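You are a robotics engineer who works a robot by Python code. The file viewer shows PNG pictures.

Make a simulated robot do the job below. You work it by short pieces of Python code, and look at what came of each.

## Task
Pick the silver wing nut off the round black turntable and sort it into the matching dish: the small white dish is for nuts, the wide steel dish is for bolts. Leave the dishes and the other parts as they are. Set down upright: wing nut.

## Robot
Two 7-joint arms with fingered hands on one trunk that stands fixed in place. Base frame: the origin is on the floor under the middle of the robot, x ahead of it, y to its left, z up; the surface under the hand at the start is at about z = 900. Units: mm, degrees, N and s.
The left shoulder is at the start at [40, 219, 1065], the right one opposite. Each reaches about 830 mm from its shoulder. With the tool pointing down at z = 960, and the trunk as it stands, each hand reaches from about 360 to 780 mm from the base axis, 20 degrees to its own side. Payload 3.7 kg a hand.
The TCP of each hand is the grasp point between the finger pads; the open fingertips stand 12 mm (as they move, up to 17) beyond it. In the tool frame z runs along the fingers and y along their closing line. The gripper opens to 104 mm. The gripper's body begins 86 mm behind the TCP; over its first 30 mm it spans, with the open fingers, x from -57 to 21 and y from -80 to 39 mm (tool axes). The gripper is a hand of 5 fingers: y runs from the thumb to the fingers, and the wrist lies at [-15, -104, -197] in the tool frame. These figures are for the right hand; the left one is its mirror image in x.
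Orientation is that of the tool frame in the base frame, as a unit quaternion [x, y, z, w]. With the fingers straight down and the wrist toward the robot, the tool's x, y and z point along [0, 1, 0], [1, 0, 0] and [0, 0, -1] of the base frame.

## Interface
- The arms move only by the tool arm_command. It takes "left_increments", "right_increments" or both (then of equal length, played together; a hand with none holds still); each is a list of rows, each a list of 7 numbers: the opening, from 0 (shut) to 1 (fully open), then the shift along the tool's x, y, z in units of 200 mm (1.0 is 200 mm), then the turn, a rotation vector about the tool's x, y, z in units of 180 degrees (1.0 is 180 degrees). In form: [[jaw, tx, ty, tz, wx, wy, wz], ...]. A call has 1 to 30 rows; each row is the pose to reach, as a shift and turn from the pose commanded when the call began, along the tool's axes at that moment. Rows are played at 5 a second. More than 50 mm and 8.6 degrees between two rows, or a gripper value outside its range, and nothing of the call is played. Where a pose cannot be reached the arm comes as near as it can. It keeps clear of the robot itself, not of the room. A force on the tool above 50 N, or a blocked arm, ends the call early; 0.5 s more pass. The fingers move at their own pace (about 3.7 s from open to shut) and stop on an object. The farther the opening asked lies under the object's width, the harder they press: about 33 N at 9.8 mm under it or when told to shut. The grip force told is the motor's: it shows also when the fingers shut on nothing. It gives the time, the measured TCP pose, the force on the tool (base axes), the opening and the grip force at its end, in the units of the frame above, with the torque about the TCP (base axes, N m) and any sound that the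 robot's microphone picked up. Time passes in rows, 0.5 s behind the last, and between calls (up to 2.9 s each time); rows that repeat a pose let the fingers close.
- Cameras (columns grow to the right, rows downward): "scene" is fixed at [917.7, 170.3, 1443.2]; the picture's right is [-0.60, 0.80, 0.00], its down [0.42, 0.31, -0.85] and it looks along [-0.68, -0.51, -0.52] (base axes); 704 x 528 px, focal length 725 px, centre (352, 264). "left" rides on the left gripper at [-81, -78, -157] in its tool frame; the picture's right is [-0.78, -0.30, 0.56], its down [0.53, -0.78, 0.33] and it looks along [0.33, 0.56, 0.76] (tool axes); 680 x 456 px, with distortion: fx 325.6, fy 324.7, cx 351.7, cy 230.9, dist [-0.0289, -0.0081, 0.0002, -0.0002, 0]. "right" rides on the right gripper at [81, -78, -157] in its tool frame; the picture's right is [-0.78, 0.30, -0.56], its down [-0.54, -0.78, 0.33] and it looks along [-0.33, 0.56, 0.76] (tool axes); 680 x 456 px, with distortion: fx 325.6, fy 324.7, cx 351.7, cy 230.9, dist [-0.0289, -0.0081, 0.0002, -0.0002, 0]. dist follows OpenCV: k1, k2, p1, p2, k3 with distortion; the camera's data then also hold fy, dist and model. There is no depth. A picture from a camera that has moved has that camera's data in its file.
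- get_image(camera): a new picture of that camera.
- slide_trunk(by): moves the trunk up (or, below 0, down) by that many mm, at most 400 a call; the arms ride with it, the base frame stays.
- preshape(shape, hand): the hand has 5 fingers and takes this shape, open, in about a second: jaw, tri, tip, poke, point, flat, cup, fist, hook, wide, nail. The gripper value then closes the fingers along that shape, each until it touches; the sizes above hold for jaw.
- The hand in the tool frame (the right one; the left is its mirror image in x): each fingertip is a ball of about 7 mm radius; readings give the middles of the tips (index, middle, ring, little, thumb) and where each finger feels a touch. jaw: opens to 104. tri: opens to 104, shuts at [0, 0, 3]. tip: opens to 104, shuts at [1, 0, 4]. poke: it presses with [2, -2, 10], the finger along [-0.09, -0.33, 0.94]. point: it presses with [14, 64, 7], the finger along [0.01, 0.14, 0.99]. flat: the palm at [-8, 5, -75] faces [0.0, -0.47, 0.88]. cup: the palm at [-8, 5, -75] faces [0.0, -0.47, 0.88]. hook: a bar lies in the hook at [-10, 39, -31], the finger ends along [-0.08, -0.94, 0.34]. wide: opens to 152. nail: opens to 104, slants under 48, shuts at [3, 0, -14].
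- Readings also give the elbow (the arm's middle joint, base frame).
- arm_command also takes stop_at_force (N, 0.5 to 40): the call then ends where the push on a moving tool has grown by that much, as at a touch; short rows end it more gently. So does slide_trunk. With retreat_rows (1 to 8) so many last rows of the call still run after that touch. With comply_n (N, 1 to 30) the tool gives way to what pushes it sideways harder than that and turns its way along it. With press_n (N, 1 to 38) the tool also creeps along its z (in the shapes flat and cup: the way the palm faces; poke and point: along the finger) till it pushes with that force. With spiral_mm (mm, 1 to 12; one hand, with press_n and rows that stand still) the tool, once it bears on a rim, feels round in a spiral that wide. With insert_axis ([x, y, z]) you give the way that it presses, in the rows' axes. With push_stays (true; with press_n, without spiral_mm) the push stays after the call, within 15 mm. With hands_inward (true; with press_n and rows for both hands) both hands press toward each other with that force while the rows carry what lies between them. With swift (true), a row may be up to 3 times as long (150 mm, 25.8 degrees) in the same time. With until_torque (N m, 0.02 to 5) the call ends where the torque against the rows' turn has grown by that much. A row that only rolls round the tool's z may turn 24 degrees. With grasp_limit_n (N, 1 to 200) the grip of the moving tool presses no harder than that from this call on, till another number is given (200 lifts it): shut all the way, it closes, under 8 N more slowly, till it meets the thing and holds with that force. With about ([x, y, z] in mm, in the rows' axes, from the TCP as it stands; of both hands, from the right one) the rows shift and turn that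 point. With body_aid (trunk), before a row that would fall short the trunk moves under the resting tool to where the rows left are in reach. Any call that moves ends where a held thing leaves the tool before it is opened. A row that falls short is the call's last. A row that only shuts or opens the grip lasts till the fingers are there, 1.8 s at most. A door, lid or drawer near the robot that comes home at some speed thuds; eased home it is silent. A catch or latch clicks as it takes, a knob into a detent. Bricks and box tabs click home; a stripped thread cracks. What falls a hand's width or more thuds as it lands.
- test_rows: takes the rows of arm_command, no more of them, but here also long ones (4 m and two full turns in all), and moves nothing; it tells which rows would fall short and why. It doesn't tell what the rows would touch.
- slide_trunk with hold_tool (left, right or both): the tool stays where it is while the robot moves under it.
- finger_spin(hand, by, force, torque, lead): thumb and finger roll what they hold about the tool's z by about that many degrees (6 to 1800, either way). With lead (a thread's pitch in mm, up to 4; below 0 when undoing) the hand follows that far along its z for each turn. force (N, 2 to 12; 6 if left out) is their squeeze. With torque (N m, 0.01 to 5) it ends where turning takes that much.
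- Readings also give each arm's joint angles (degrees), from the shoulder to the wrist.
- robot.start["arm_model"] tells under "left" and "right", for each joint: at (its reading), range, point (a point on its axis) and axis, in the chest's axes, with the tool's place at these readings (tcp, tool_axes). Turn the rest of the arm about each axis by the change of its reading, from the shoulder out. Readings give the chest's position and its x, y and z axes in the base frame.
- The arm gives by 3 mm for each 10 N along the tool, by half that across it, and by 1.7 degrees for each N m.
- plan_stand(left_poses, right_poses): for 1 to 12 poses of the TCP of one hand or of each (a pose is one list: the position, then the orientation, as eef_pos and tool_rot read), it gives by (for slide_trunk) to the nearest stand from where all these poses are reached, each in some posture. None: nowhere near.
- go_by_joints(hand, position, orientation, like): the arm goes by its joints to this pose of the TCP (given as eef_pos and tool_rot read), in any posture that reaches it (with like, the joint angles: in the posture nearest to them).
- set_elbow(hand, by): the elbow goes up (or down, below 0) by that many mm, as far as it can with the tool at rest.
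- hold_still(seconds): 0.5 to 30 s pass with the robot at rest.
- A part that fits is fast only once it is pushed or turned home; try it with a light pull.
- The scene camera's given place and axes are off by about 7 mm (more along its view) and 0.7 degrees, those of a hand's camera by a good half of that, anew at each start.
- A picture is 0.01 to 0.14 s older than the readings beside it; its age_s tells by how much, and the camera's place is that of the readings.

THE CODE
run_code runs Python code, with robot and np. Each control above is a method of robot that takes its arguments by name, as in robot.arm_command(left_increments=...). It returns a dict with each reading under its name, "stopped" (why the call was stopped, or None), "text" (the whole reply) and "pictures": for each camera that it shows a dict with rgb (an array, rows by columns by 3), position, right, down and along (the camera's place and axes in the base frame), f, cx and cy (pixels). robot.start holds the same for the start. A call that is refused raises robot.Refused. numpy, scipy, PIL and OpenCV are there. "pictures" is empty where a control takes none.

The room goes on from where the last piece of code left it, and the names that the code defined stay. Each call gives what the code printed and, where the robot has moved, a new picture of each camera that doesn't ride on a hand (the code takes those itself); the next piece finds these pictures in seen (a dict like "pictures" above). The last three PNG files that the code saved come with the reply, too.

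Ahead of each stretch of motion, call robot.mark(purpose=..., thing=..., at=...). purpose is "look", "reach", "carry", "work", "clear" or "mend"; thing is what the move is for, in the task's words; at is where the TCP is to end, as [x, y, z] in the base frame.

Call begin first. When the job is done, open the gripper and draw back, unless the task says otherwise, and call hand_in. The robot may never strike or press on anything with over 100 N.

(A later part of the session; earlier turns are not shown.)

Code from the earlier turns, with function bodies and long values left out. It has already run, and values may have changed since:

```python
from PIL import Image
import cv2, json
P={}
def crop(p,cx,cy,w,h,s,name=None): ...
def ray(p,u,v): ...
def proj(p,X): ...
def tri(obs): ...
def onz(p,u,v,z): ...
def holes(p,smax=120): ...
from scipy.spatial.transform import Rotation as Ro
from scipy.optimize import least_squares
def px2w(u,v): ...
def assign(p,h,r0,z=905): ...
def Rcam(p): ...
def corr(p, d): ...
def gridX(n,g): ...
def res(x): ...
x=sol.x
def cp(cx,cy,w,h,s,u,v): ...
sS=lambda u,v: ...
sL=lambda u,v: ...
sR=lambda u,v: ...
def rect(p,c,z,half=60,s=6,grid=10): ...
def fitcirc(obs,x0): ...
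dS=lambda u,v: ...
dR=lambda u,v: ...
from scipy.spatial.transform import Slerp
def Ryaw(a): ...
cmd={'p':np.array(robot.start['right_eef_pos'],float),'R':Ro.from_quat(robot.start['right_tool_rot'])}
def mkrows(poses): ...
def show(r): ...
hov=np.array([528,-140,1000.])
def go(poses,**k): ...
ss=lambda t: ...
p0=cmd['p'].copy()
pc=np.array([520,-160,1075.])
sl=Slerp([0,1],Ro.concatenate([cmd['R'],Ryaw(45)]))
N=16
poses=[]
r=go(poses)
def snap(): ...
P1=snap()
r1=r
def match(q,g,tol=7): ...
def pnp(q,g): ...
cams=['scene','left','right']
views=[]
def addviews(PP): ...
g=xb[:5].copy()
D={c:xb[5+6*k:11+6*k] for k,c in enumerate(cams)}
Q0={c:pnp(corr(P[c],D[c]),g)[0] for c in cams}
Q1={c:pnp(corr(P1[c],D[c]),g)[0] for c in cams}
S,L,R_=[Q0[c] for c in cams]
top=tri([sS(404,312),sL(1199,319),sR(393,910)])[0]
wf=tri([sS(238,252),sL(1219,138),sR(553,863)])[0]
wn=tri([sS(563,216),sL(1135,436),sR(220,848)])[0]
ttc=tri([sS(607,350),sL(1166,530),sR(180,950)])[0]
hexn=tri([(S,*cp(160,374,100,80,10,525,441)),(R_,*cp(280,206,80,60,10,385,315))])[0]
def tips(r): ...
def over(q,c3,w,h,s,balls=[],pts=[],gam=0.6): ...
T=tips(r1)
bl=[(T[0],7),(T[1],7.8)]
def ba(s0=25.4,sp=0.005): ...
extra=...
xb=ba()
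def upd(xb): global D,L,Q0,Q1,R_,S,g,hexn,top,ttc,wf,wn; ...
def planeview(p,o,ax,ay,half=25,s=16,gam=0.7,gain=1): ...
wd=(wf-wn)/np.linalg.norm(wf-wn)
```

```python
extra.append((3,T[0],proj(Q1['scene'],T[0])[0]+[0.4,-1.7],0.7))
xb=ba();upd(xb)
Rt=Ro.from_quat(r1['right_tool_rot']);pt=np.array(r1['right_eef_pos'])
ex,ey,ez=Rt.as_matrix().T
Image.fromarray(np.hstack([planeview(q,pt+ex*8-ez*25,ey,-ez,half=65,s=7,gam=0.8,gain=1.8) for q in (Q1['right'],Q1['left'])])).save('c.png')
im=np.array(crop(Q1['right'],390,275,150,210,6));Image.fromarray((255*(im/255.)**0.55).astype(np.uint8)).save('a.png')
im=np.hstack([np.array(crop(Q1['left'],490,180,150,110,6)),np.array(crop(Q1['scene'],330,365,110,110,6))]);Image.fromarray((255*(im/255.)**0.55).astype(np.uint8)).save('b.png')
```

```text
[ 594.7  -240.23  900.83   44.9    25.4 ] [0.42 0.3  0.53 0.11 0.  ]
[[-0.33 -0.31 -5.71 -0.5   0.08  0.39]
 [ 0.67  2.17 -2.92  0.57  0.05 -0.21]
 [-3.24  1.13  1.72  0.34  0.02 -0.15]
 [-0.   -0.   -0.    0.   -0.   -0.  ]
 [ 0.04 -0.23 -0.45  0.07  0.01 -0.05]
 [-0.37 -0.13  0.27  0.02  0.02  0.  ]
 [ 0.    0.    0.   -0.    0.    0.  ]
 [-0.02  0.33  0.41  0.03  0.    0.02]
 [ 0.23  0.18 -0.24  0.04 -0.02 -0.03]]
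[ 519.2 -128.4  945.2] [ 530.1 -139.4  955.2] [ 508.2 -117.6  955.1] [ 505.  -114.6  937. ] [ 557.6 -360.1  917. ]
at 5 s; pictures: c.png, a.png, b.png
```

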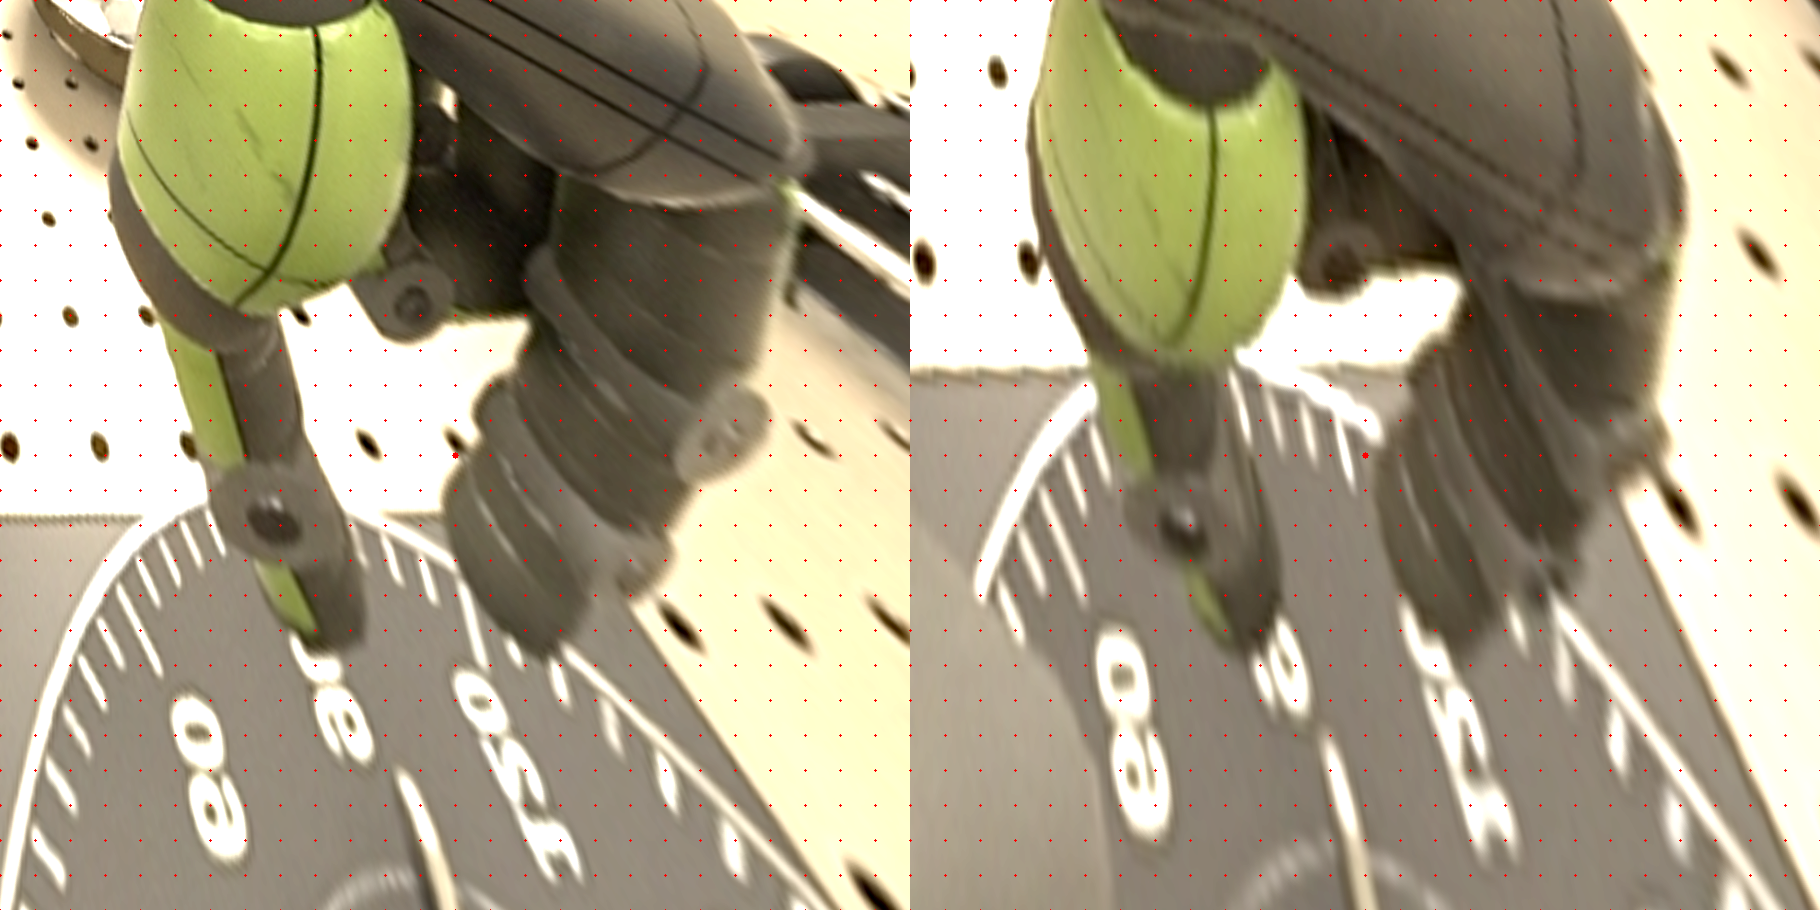

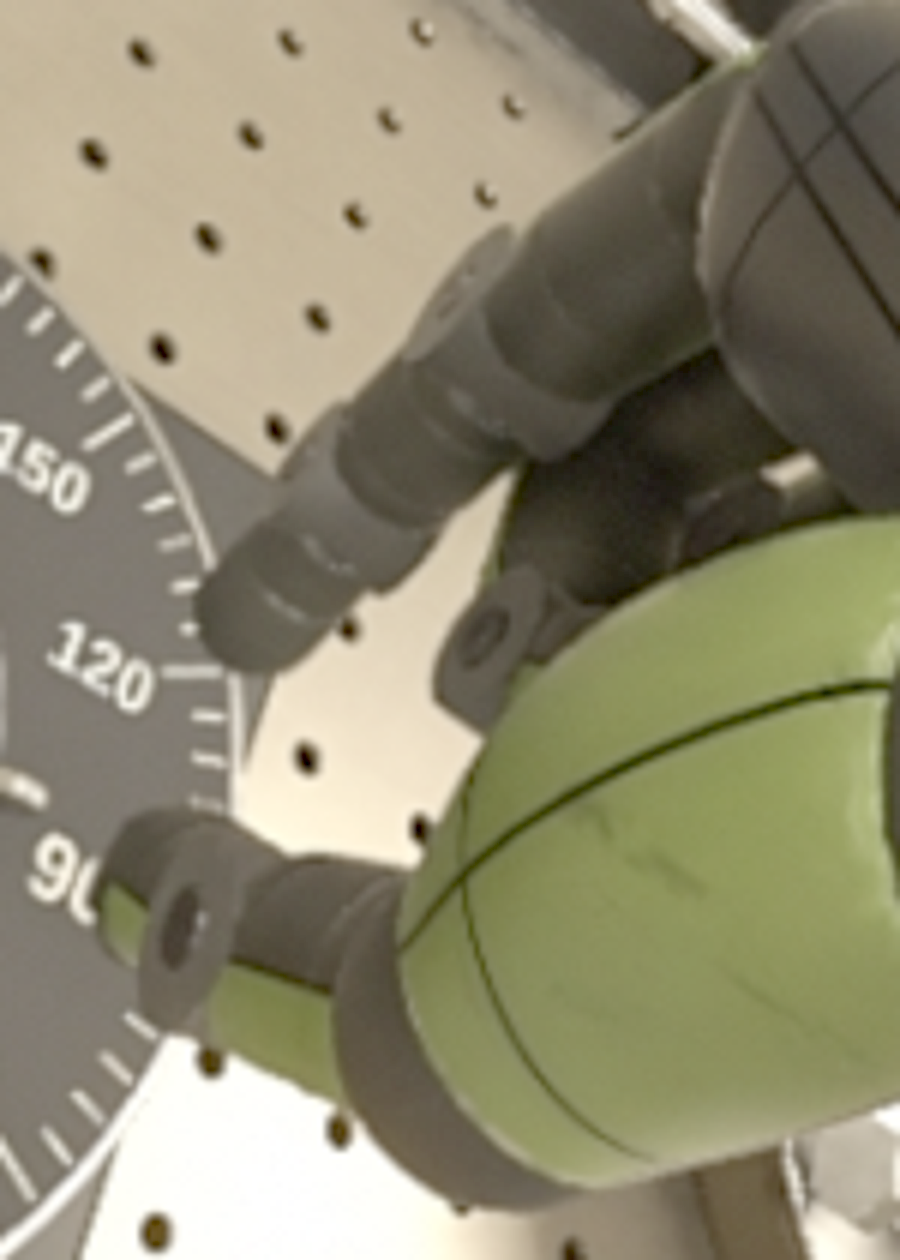

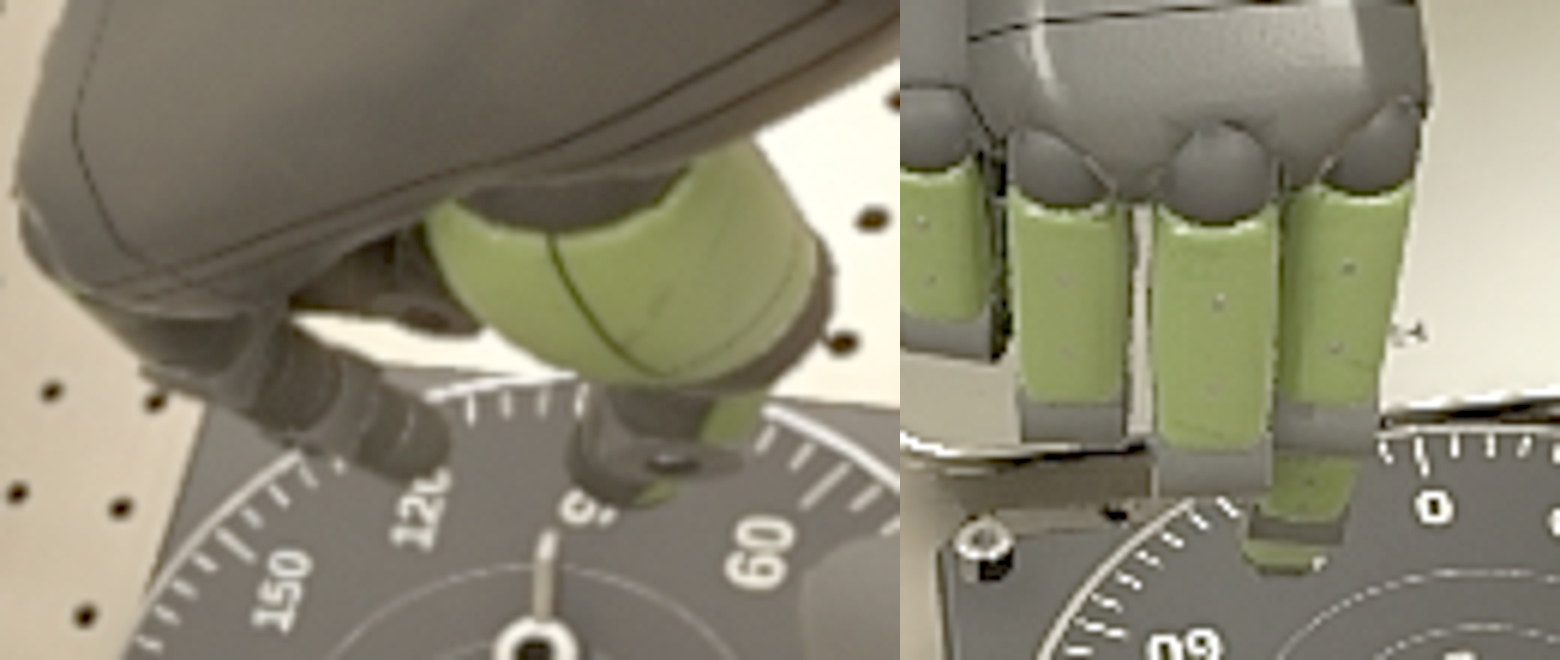

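```python
wd=(wf-wn)/np.linalg.norm(wf-wn)
gp=top+wd*14.2+[0,0,5.3]
tcp=gp-Ryaw(45).apply([0.8,0,3.5]);print(gp,tcp)
robot.mark(purpose='reach',thing='silver wing nut',at=tcp.round(1).tolist())
tgt=tcp+[0.2,0.6,-0.2]
p0=cmd['p'].copy();N=6
poses=[]
for i in range(1,N+1):
    s=ss(i/N);p=p0+(tgt-p0)*s;p[:2]=p0[:2]+(tgt-p0)[:2]*min(1,2*s);poses.append((p,Ryaw(45),0.15))
r=go(poses);show(r);r2=r
P2=snap();Q2={c:pnp(corr(P2[c],D[c]),g) for c in cams}
for c in cams: print(c,len(Q2[c][1]),Q2[c][3]);Q2[c]=Q2[c][0]
T=tips(r2);print(T,T.mean(0));bl=[(T[0],7),(T[1],7.8)]
Image.fromarray(over(Q2['right'],(T.mean(0)+top)/2,130,110,10,bl,[top,wf,wn,gp])).save('a.png')
Image.fromarray(np.hstack([over(Q2[c],(T.mean(0)+top)/2,80,70,10,bl,[top,wf,wn,gp]) for c in ['scene','left']])).save('b.png')
```

```text
[ 529.26 -138.42  950.55] [ 529.83 -138.98  954.05]
stopped None
clock 6.9
right_eef_pos [528.8, -138.7, 953.6]
right_tool_rot [0.382, 0.924, -0.002, 0.002]
right_force [0.0, -0.2, 1.4]
right_moment [-0.02, -0.02, -0.01]
right_grip_width 16.5
right_gripper_force 0.0
right_fingertips [[0.8, 15.2, 3.2], [-7.8, -2.5, -46.9], [-25.3, -6.8, -55.5], [-35.3, -8.0, -61.5], [0.4, -16.1, 2.8]]
right_joint angles [-51.0, 140.4, 50.9, 97.6, 118.3, -39.1, -1.1]
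left_eef_pos [465.2, -36.8, 1112.0]
scene 173 [ 0.05 -0.05  0.04 -0.   -0.    0.  ]
left 100 [-0.01  0.73  0.35  0.07 -0.01  0.01]
right 42 [-0.2  -0.94 -1.76  0.07  0.08  0.07]
[[ 538.97 -127.39  950.36]
 [ 517.15 -149.83  950.83]] [ 528.06 -138.61  950.6 ]
at 7 s; pictures: scene, a.png, b.png
```

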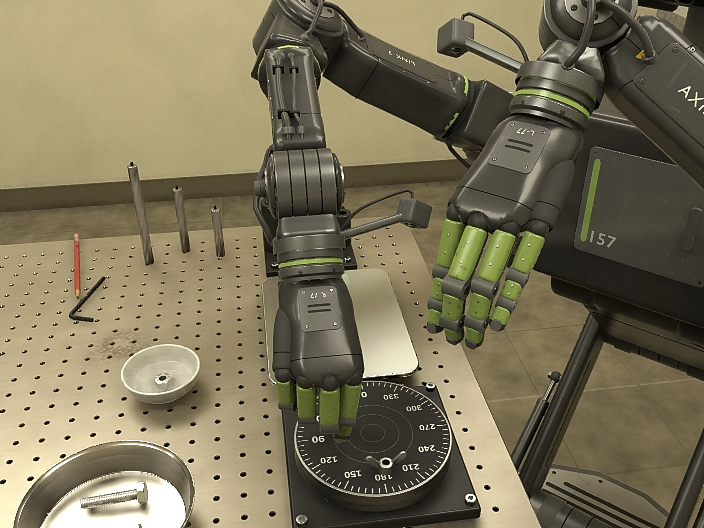

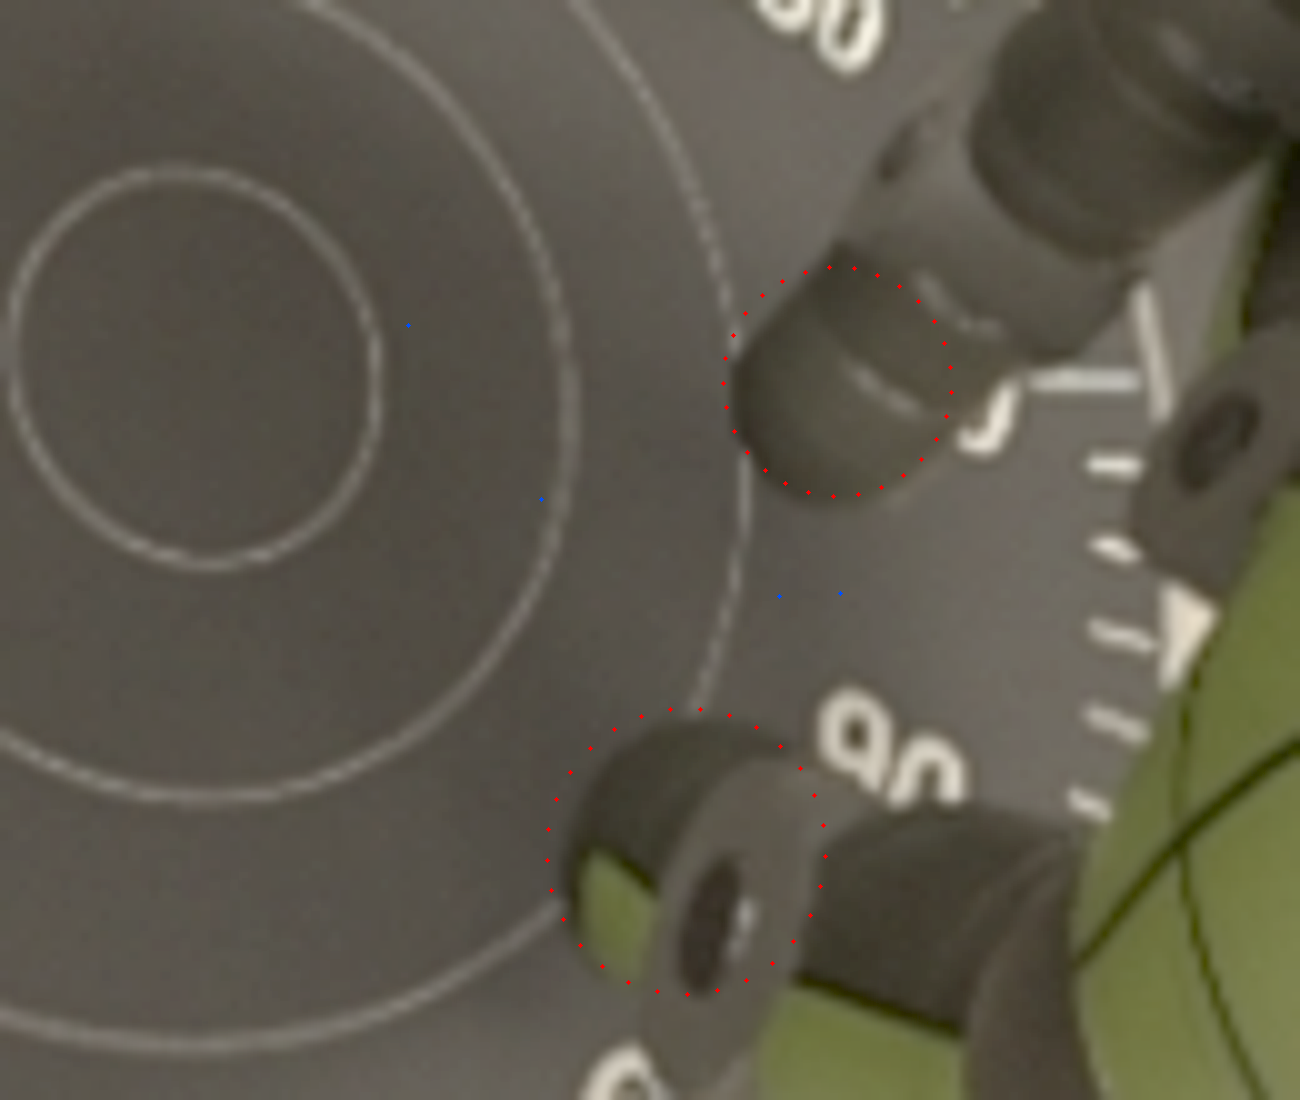

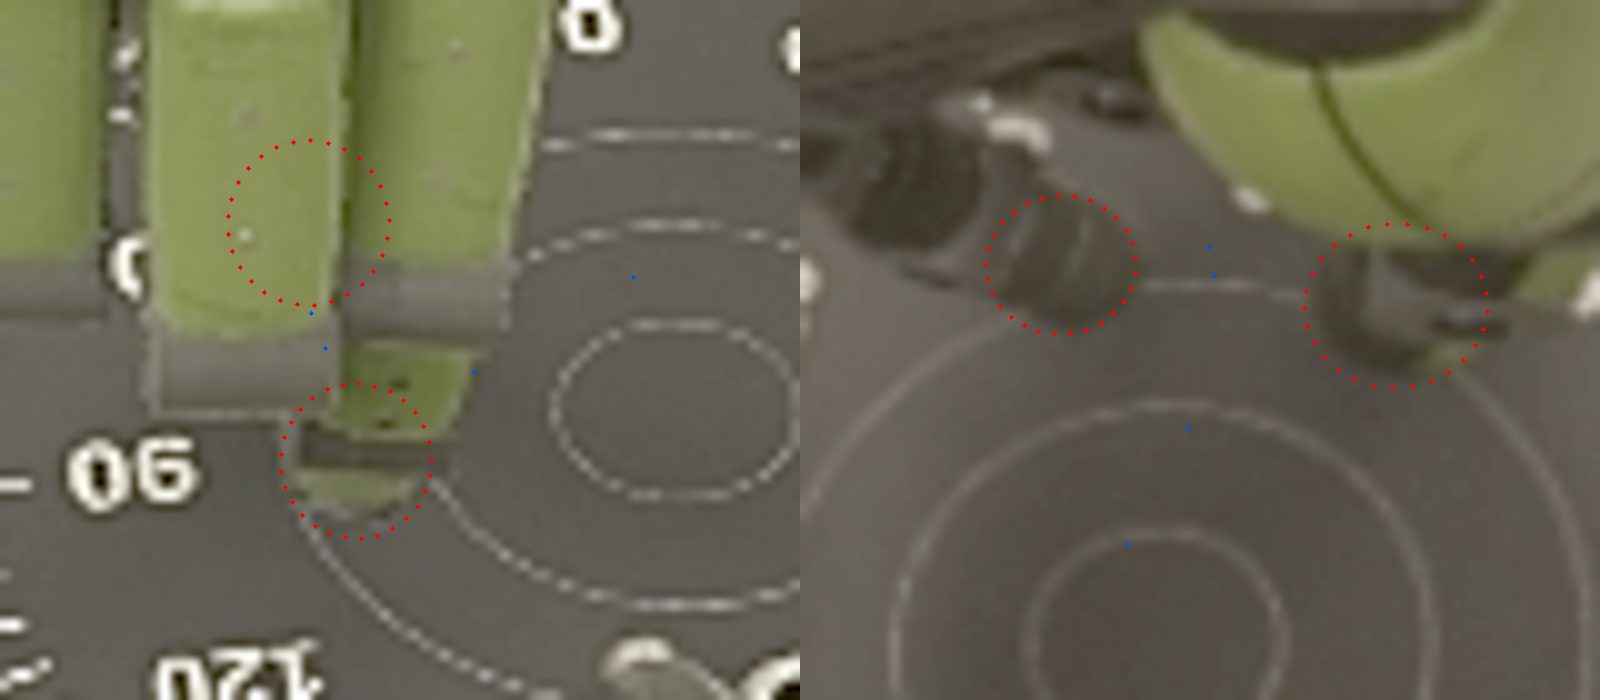

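```python
print(r2['text'])
P3=snap();Q3={c:pnp(corr(P3[c],D[c]),g)[0] for c in cams}
t0=onz(Q3['scene'],386.5,462,top[2]);print(t0)
cs={c:np.round(proj(Q3[c],t0)[0]).astype(int) for c in cams};print(cs)
gm=lambda im:(255*(np.array(im)/255.)**0.7).astype(np.uint8)
Image.fromarray(np.vstack([np.hstack([gm(crop(Q[c],*cs[c],60,60,10)) for c in cams]) for Q in (Q2,Q3)])).save('a.png')
for c in ['left','right']:
    im=Image.fromarray(P3[c]['rgb']);im.resize((im.width*2,im.height*2),Image.LANCZOS).save(c+'.png')
```

```text
clock: 6.9
left_eef_pos: [465.2, -36.8, 1112.0]
left_tool_rot: [0.707, 0.707, -0.001, -0.001]
left_force: [0.1, -0.2, -0.3]
left_moment: [0.03, 0.02, 0.0]
left_grip_width: 103.6
left_gripper_force: 0.1
left_shape: jaw
left_fingertips: [[-6.9, 57.9, 3.2], [11.0, 58.5, 3.8], [27.9, 60.1, 0.3], [43.5, 57.1, -18.8], [0.3, -58.7, 1.6]]
left_joint angles: [104.5, 4.3, -59.3, 87.0, 63.4, -115.3, 70.4]
left_elbow: [347.5, 225.5, 1153.8]
right_eef_pos: [528.8, -138.7, 953.6]
right_tool_rot: [0.382, 0.924, -0.002, 0.002]
right_force: [0.0, -0.2, 1.4]
right_moment: [-0.02, -0.02, -0.01]
right_grip_width: 16.5
right_gripper_force: 0.0
right_shape: tip
right_fingertips: [[0.8, 15.2, 3.2], [-7.8, -2.5, -46.9], [-25.3, -6.8, -55.5], [-35.3, -8.0, -61.5], [0.4, -16.1, 2.8]]
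right_joint angles: [-51.0, 140.4, 50.9, 97.6, 118.3, -39.1, -1.1]
right_elbow: [244.9, -410.0, 1214.3]
right joints allow a turn about the tool's z of: [60.0, -50.0]
trunk travel left (down, up): [-302.0, 169.0]
chest position: [1.7, -0.3, 1063.3]
chest axes: [[1.0, 0.0, -0.002], [0.0, 1.0, 0.0012], [0.002, -0.0012, 1.0]]
[534.14 -78.31 945.2 ]
{'scene': array([386, 462]), 'left': array([452, 248]), 'right': array([321, 201])}
at 7 s; pictures: a.png, left.png, right.png
```

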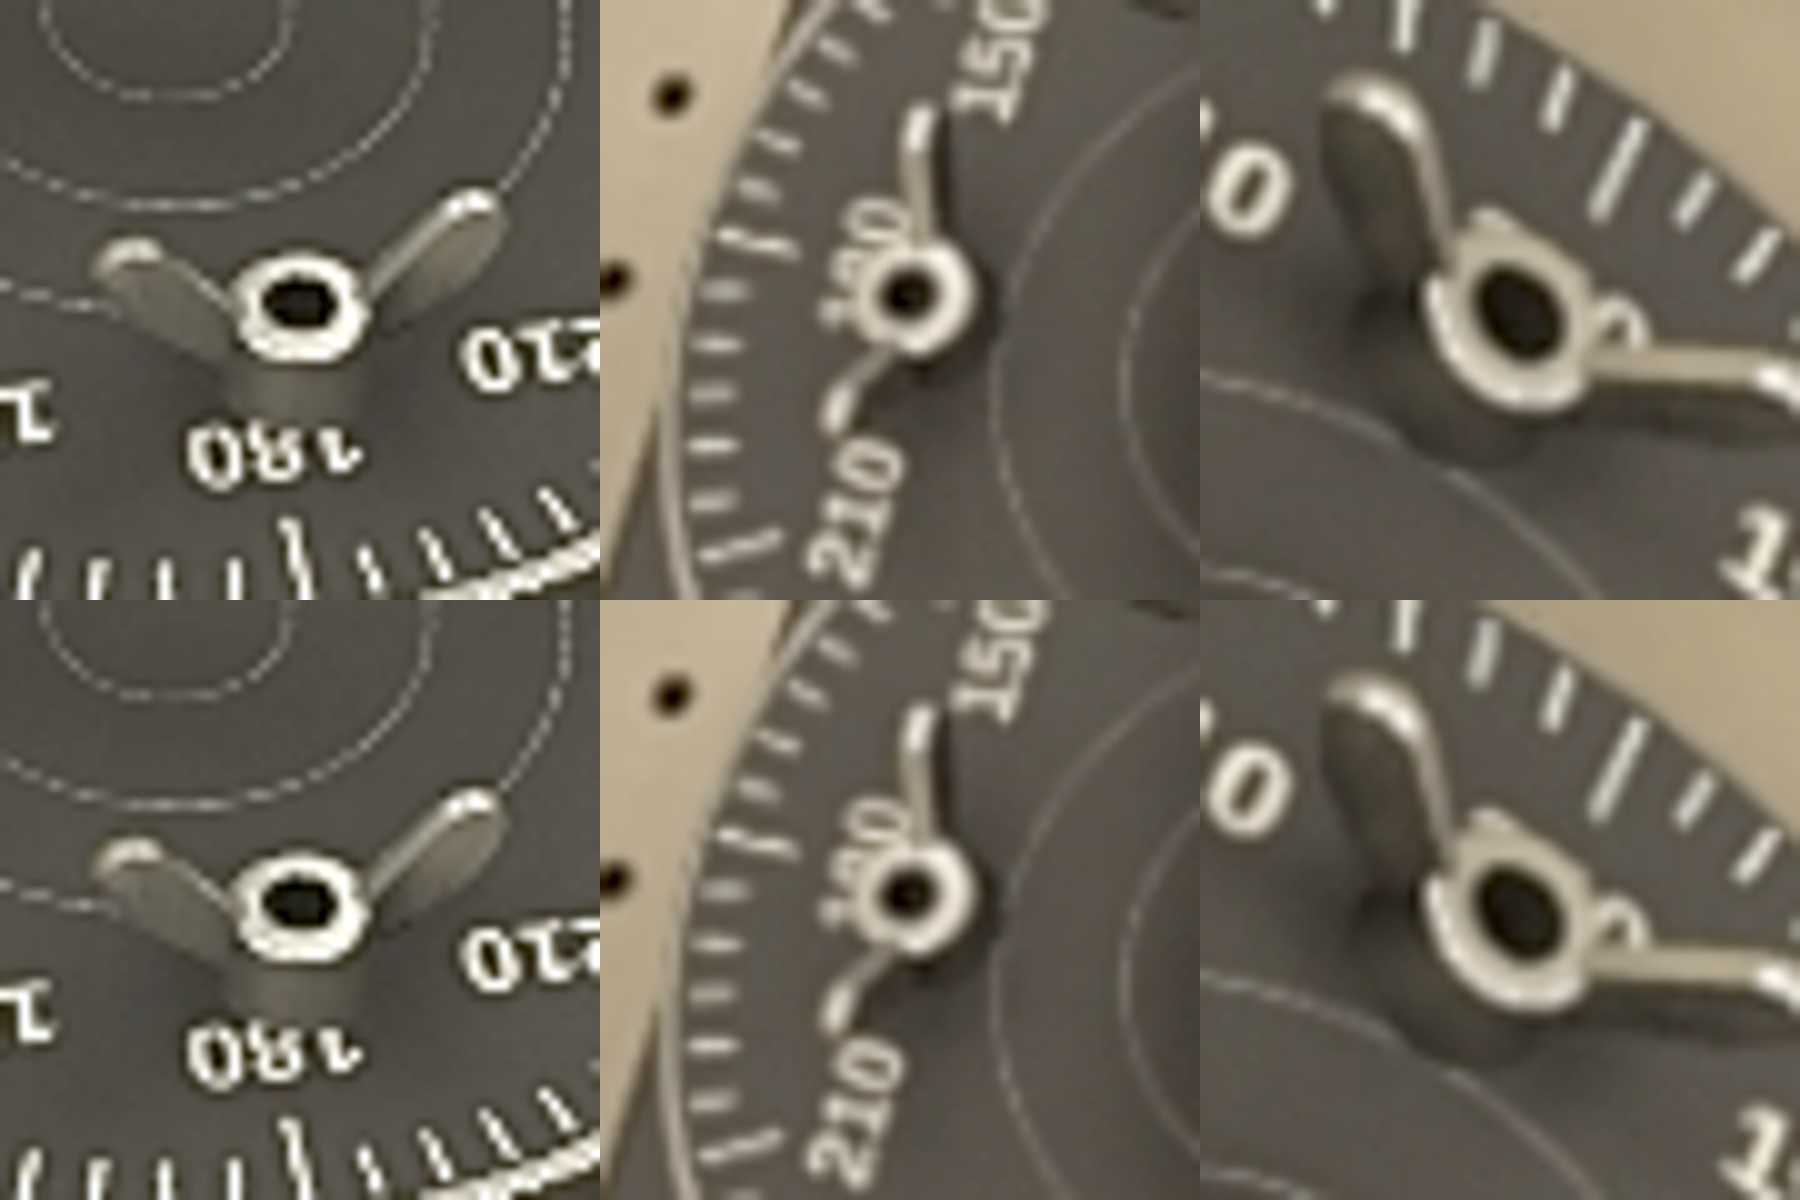

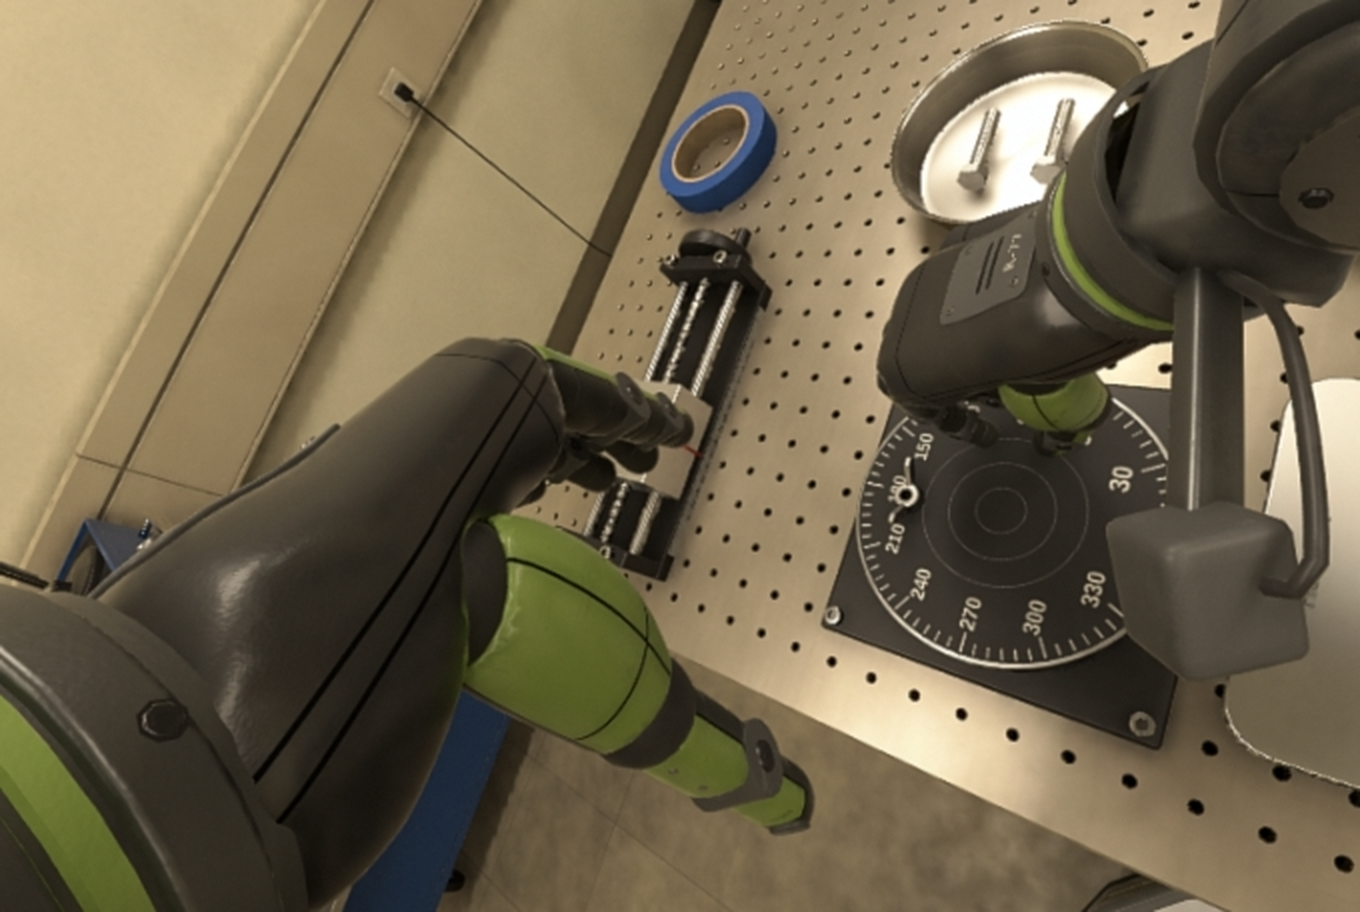

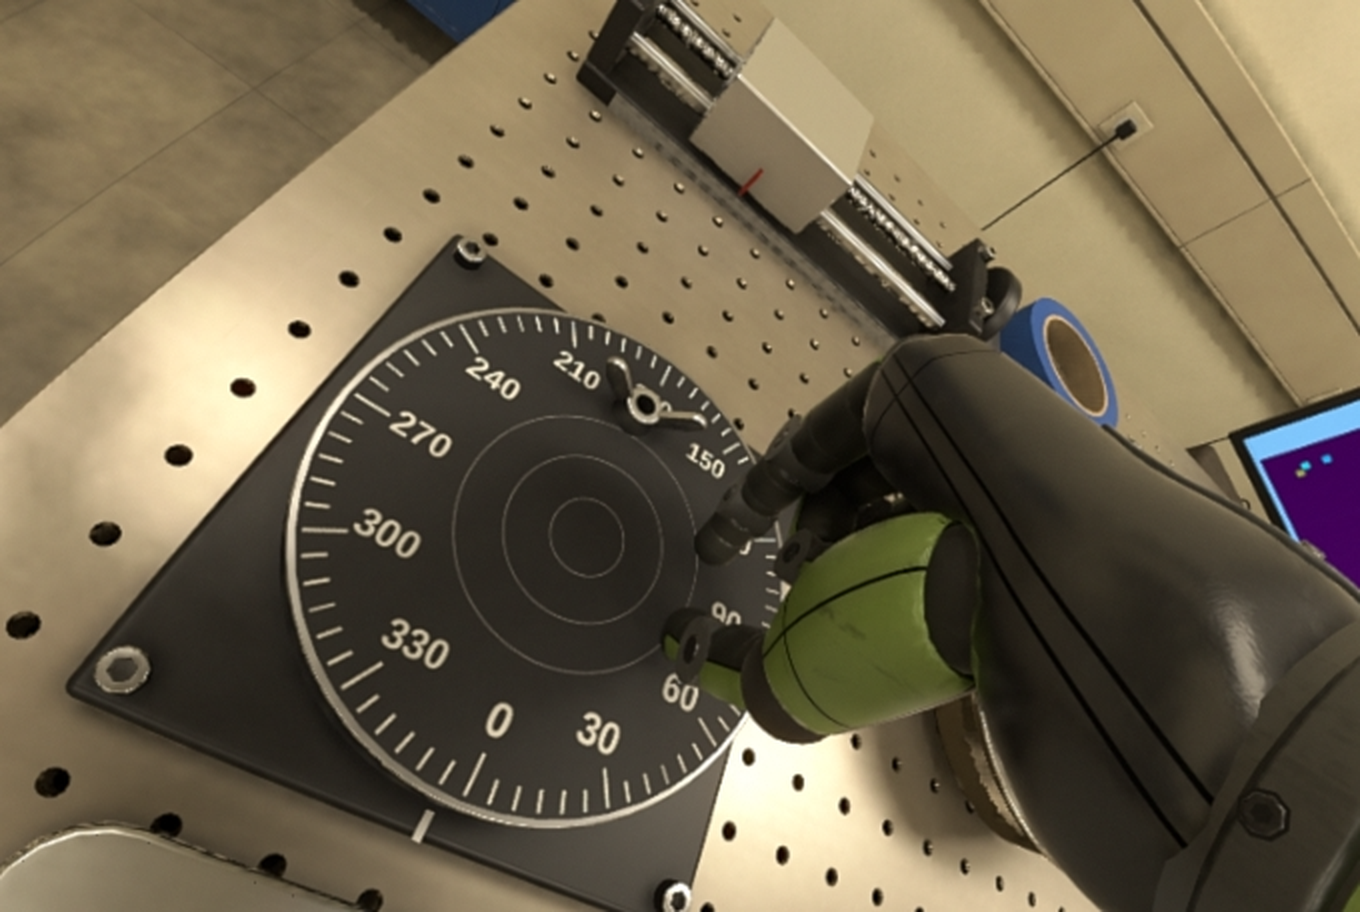

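```python
def ob(c,u,v):
    k=cams.index(c);return (Q3[c],*cp(*cs[c],60,60,10,u-600*k,v-600))
a=tri([ob('scene',299,902),ob('left',911,894),ob('right',1519,912)])
b=tri([ob('scene',130,851),ob('left',919,728),ob('right',1775,981)])
c_=tri([ob('scene',472,802),ob('left',838,1007),ob('right',1392,708)])
print(a,b,c_)
top,wf,wn=a[0],b[0],c_[0]
wd=(wf-wn);wd[2]=0;wd/=np.linalg.norm(wd);yaw=np.degrees(np.arctan2(wd[1],wd[0]))+90;print(yaw)
addviews(P2);xb=ba()
gold=g.copy();g=xb[:5].copy();D={c:xb[5+6*k:11+6*k] for k,c in enumerate(cams)}
Q3={c:pnp(corr(P3[c],D[c]),g)[0] for c in cams}
top=tri([ob('scene',299,902),ob('left',911,894),ob('right',1519,912)])[0];print(top)
wf=tri([ob('scene',130,851),ob('left',919,728),ob('right',1775,981)])[0];wn=tri([ob('scene',472,802),ob('left',838,1007),ob('right',1392,708)])[0]
gp=top+wd*14.2+[0,0,5.3];Rg=Ryaw(yaw)
tcp=gp-Rg.apply([0.8,0,3.5]);tgt=tcp+[0.8,0.5,0];print(gp,tcp)
def bez(P_,s):
    P_=[np.array(p,float) for p in P_]
    while len(P_)>1: P_=[(1-s)*a+s*b for a,b in zip(P_[:-1],P_[1:])]
    return P_[0]
p0=cmd['p'].copy();N=8
ctrl=[p0,p0+Rg.apply([0,25,-12]),tgt+Rg.apply([-22,0,-18]),tgt+Rg.apply([-14,0,-12]),tgt]
poses=[(bez(ctrl,ss(i/N)),Ryaw(45+(yaw-45)*ss(i/N)),0.15) for i in range(1,N+1)]
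for p,_,_ in poses: print(Rg.inv().apply(p-tgt))
print(robot.test_rows(right_increments=mkrows(poses+[(tgt+[0,0,25],Rg,0.15)]))['text'])
```

```text
(array([534.5, -79.2, 945.4]), [0.1, 0.2, 0.2]) (array([545.6, -89.6, 954.7]), [0.5, 0.2, 0.7]) (array([523.3, -68.4, 955.3]), [0.1, 0.1, 0.2])
46.44855008627779
scene 173 [ 0.05 -0.05  0.04 -0.   -0.    0.  ] 0.11
left 100 [-0.01  0.73  0.35  0.07 -0.01  0.01] 0.1
right 42 [-0.2  -0.94 -1.76  0.07  0.08  0.07] 0.13
[ 594.73 -240.28  900.75   44.85   25.4 ] [0.41 0.3  0.53 0.1  0.  ]
[[-0.78 -0.21 -5.74 -0.5   0.12  0.42]
 [ 0.56  2.38 -2.64  0.61  0.07 -0.17]
 [-3.34  0.73  1.21  0.33  0.05 -0.1 ]
 [-0.   -0.   -0.    0.   -0.   -0.  ]
 [ 0.07 -0.4  -0.54  0.05  0.01 -0.06]
 [-0.46  0.14  0.73 -0.01  0.   -0.02]
 [ 0.    0.    0.   -0.   -0.    0.  ]
 [ 0.    0.18  0.33  0.02  0.01  0.01]
 [ 0.3   0.48  0.39  0.01 -0.03 -0.05]
 [ 0.   -0.    0.   -0.    0.    0.  ]
 [-0.05  0.32  0.17  0.03 -0.    0.02]
 [ 0.02 -0.59 -1.1   0.05  0.03  0.05]]
[534.7 -79.2 945.3]
[544.99 -88.98 950.6 ] [545.57 -89.54 954.1 ]
[-22.15 -42.77  -1.74]
[-22.02 -32.1   -6.31]
[-21.18 -19.17 -10.79]
[-18.67  -8.45 -12.67]
[-13.98  -2.38 -10.92]
[-7.85 -0.31 -6.53]
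[-2.34 -0.01 -1.99]
[0. 0. 0.]
every row is in reach
right fingertips at the last pose, as now bent (base frame): [[555.0, -78.0, 976.0], [550.0, -98.0, 1027.0], [559.0, -112.0, 1035.0], [566.0, -120.0, 1042.0], [534.0, -101.0, 977.0]]
at 7 s; pictures: scene
```

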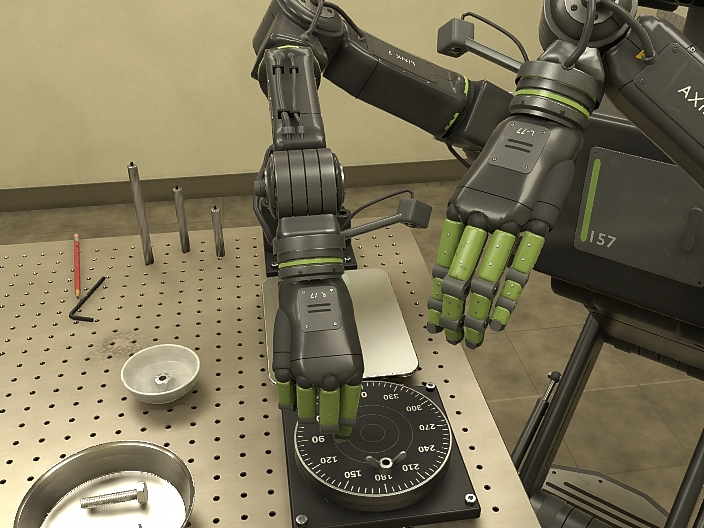

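```python
robot.mark(purpose='reach',thing='silver wing nut',at=tcp.round(1).tolist())
r=go(poses);show(r);r4=r
def look():
    PP=snap();QQ={}
    for c in cams:
        o=pnp(corr(PP[c],D[c]),g);print(c,len(o[1]),o[3]);QQ[c]=o[0]
    return PP,QQ
P4,Q4=look()
T=tips(r4);print(T,T.mean(0),Rg.inv().apply(np.array(r4['right_eef_pos'])-tcp));bl=[(T[0],7),(T[1],7.8)]
Image.fromarray(over(Q4['right'],(T.mean(0)+top)/2,130,110,10,bl,[top,wf,wn,gp])).save('a.png')
Image.fromarray(np.hstack([over(Q4[c],(T.mean(0)+top)/2,80,70,10,bl,[top,wf,wn,gp]) for c in ['scene','left']])).save('b.png')
```

```text
stopped None
clock 8.9
right_eef_pos [544.8, -89.8, 953.3]
right_tool_rot [0.373, 0.928, 0.002, 0.002]
right_force [0.1, 0.3, -0.5]
right_moment [-0.01, -0.03, 0.0]
right_grip_width 16.5
right_gripper_force 0.0
right_fingertips [[0.8, 15.2, 3.2], [-7.8, -2.5, -46.9], [-25.3, -6.8, -55.5], [-35.3, -8.0, -61.5], [0.4, -16.1, 2.8]]
right_joint angles [-57.5, 146.6, 58.6, 92.5, 113.9, -40.9, 4.0]
left_eef_pos [466.5, -37.5, 1113.1]
scene 170 [ 0.02 -0.01  0.03 -0.   -0.    0.  ]
left 77 [-0.33  0.35  0.36  0.03  0.04 -0.  ]
right 36 [-0.22  0.8   0.41 -0.03  0.04  0.  ]
[[ 554.76  -78.27  950.18]
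 [ 533.38 -101.14  950.42]] [544.07 -89.7  950.3 ] [ 0.38 -0.72  0.8 ]
at 9 s; pictures: scene, a.png, b.png
```

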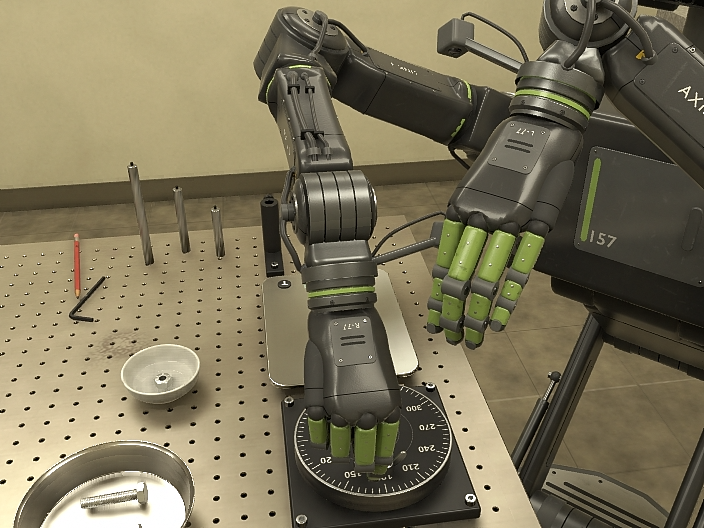

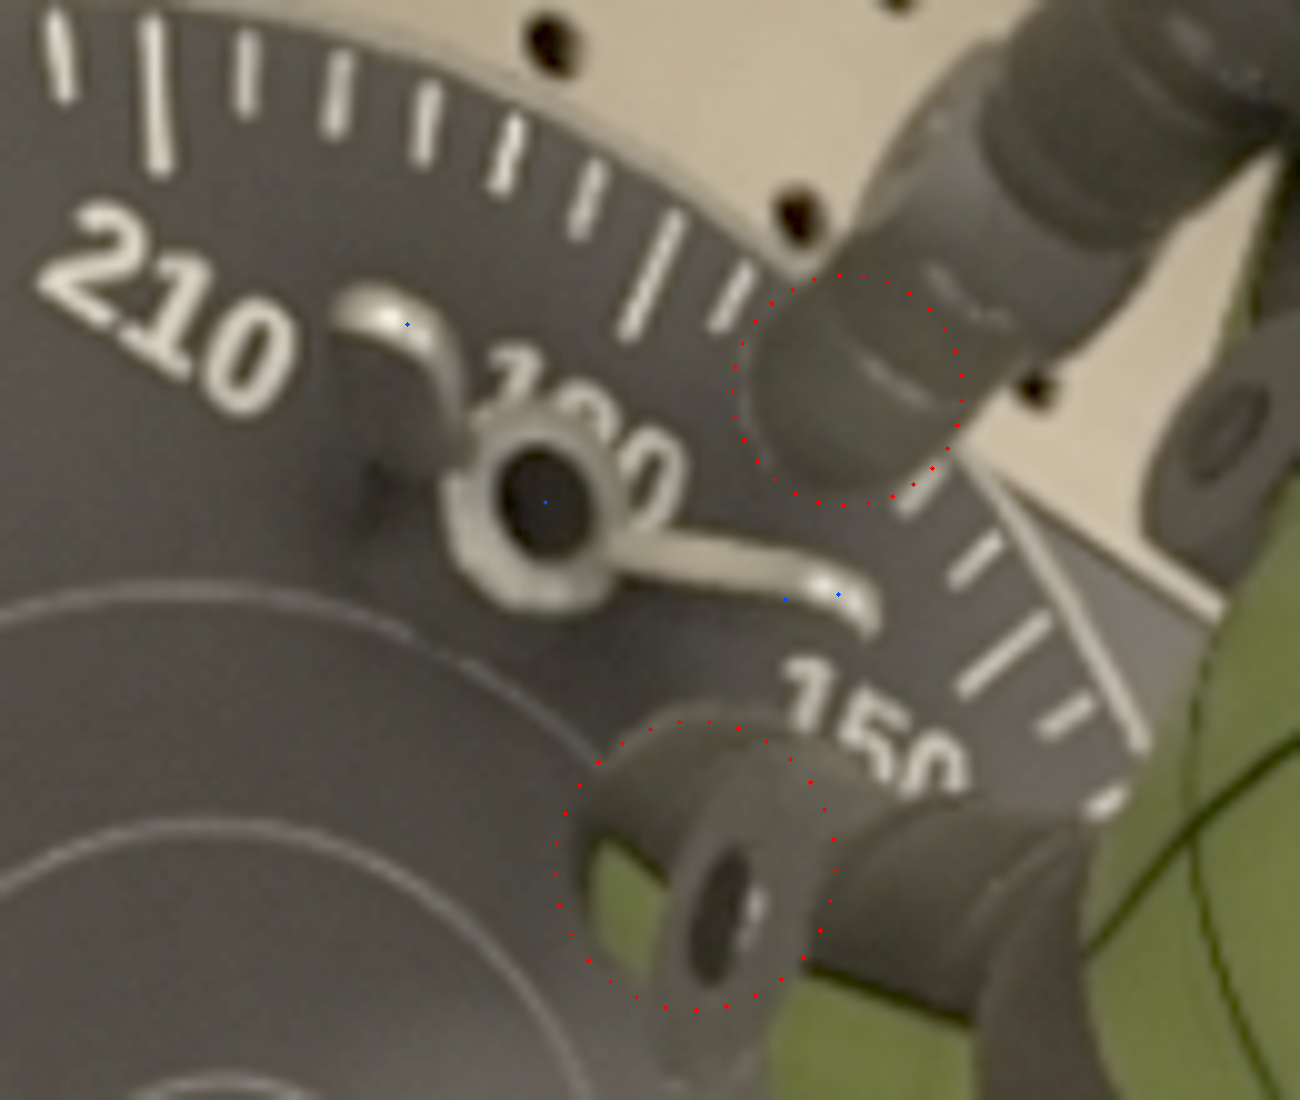

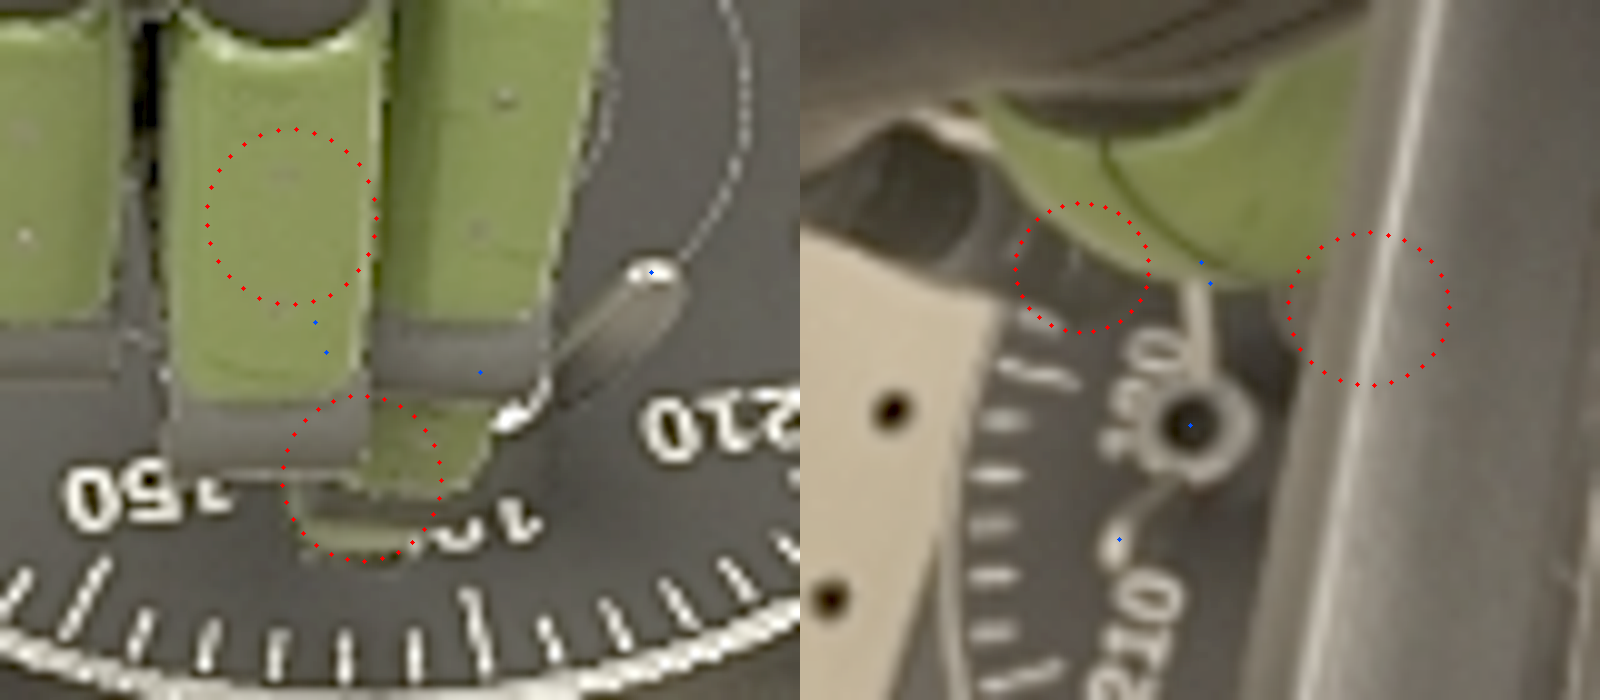

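```python
r=go([(cmd['p'],cmd['R'],0.0)],grasp_limit_n=7);r5=r;print(r['text'])
P5,Q5=look()
T=tips(r5);print(T,T.mean(0));bl=[(T[0],7),(T[1],7.8)]
Image.fromarray(over(Q5['right'],(T.mean(0)+top)/2,130,110,10,bl,[top,wf,wn,gp])).save('a.png')
Image.fromarray(np.hstack([over(Q5[c],(T.mean(0)+top)/2,80,70,10,bl,[top,wf,wn,gp]) for c in ['scene','left']])).save('b.png')
```

```text
clock: 10.0
left_eef_pos: [466.4, -37.4, 1113.2]
left_tool_rot: [0.707, 0.707, -0.001, -0.001]
left_force: [0.1, 0.3, -0.2]
left_mean force: [-0.03, 0.17, 0.01]
left_moment: [0.02, -0.01, 0.02]
left_grip_width: 103.6
left_gripper_force: 0.1
left_shape: jaw
left_fingertips: [[-6.9, 57.9, 3.2], [11.0, 58.5, 3.8], [27.9, 60.1, 0.3], [43.5, 57.1, -18.8], [0.3, -58.7, 1.6]]
left_joint angles: [104.4, 4.3, -59.3, 87.1, 63.4, -115.3, 70.5]
left_elbow: [347.5, 225.5, 1153.8]
right_eef_pos: [544.9, -90.1, 953.8]
right_tool_rot: [0.373, 0.928, 0.002, 0.002]
right_force: [-0.7, 0.6, 0.8]
right_mean force: [0.04, -0.14, 0.1]
right_moment: [0.02, -0.02, -0.01]
right_grip_width: 0.0
right_gripper_force: 7.1
right_shape: tip
right_fingertips: [[2.2, 2.8, 3.8], [-9.5, -3.3, -47.7], [-24.7, -6.6, -56.3], [-35.9, -8.1, -63.6], [-0.2, -9.7, 3.1]]
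right_touch: [[0.9, -0.6, 3.7], -, -, -, [0.0, -4.3, 3.3]]
right_joint angles: [-57.5, 146.6, 58.6, 92.4, 113.9, -41.0, 3.9]
right_elbow: [279.0, -380.6, 1205.7]
right joints allow a turn about the tool's z of: [30.0, -20.0]
trunk travel left (down, up): [-302.0, 169.0]
chest position: [3.3, -0.7, 1065.0]
chest axes: [[1.0, 0.0, -0.0023], [0.0, 1.0, 0.0009], [0.0023, -0.0009, 1.0]]
scene 170 [ 0.03 -0.02  0.04 -0.   -0.    0.  ]
left 73 [-0.38  0.41  0.26  0.03  0.04  0.  ]
right 42 [-0.5   0.83  0.22 -0.04  0.09  0.  ]
[[545.27 -86.55 950.01]
 [538.35 -97.23 950.65]] [541.81 -91.89 950.33]
at 10 s; pictures: scene, a.png, b.png
```

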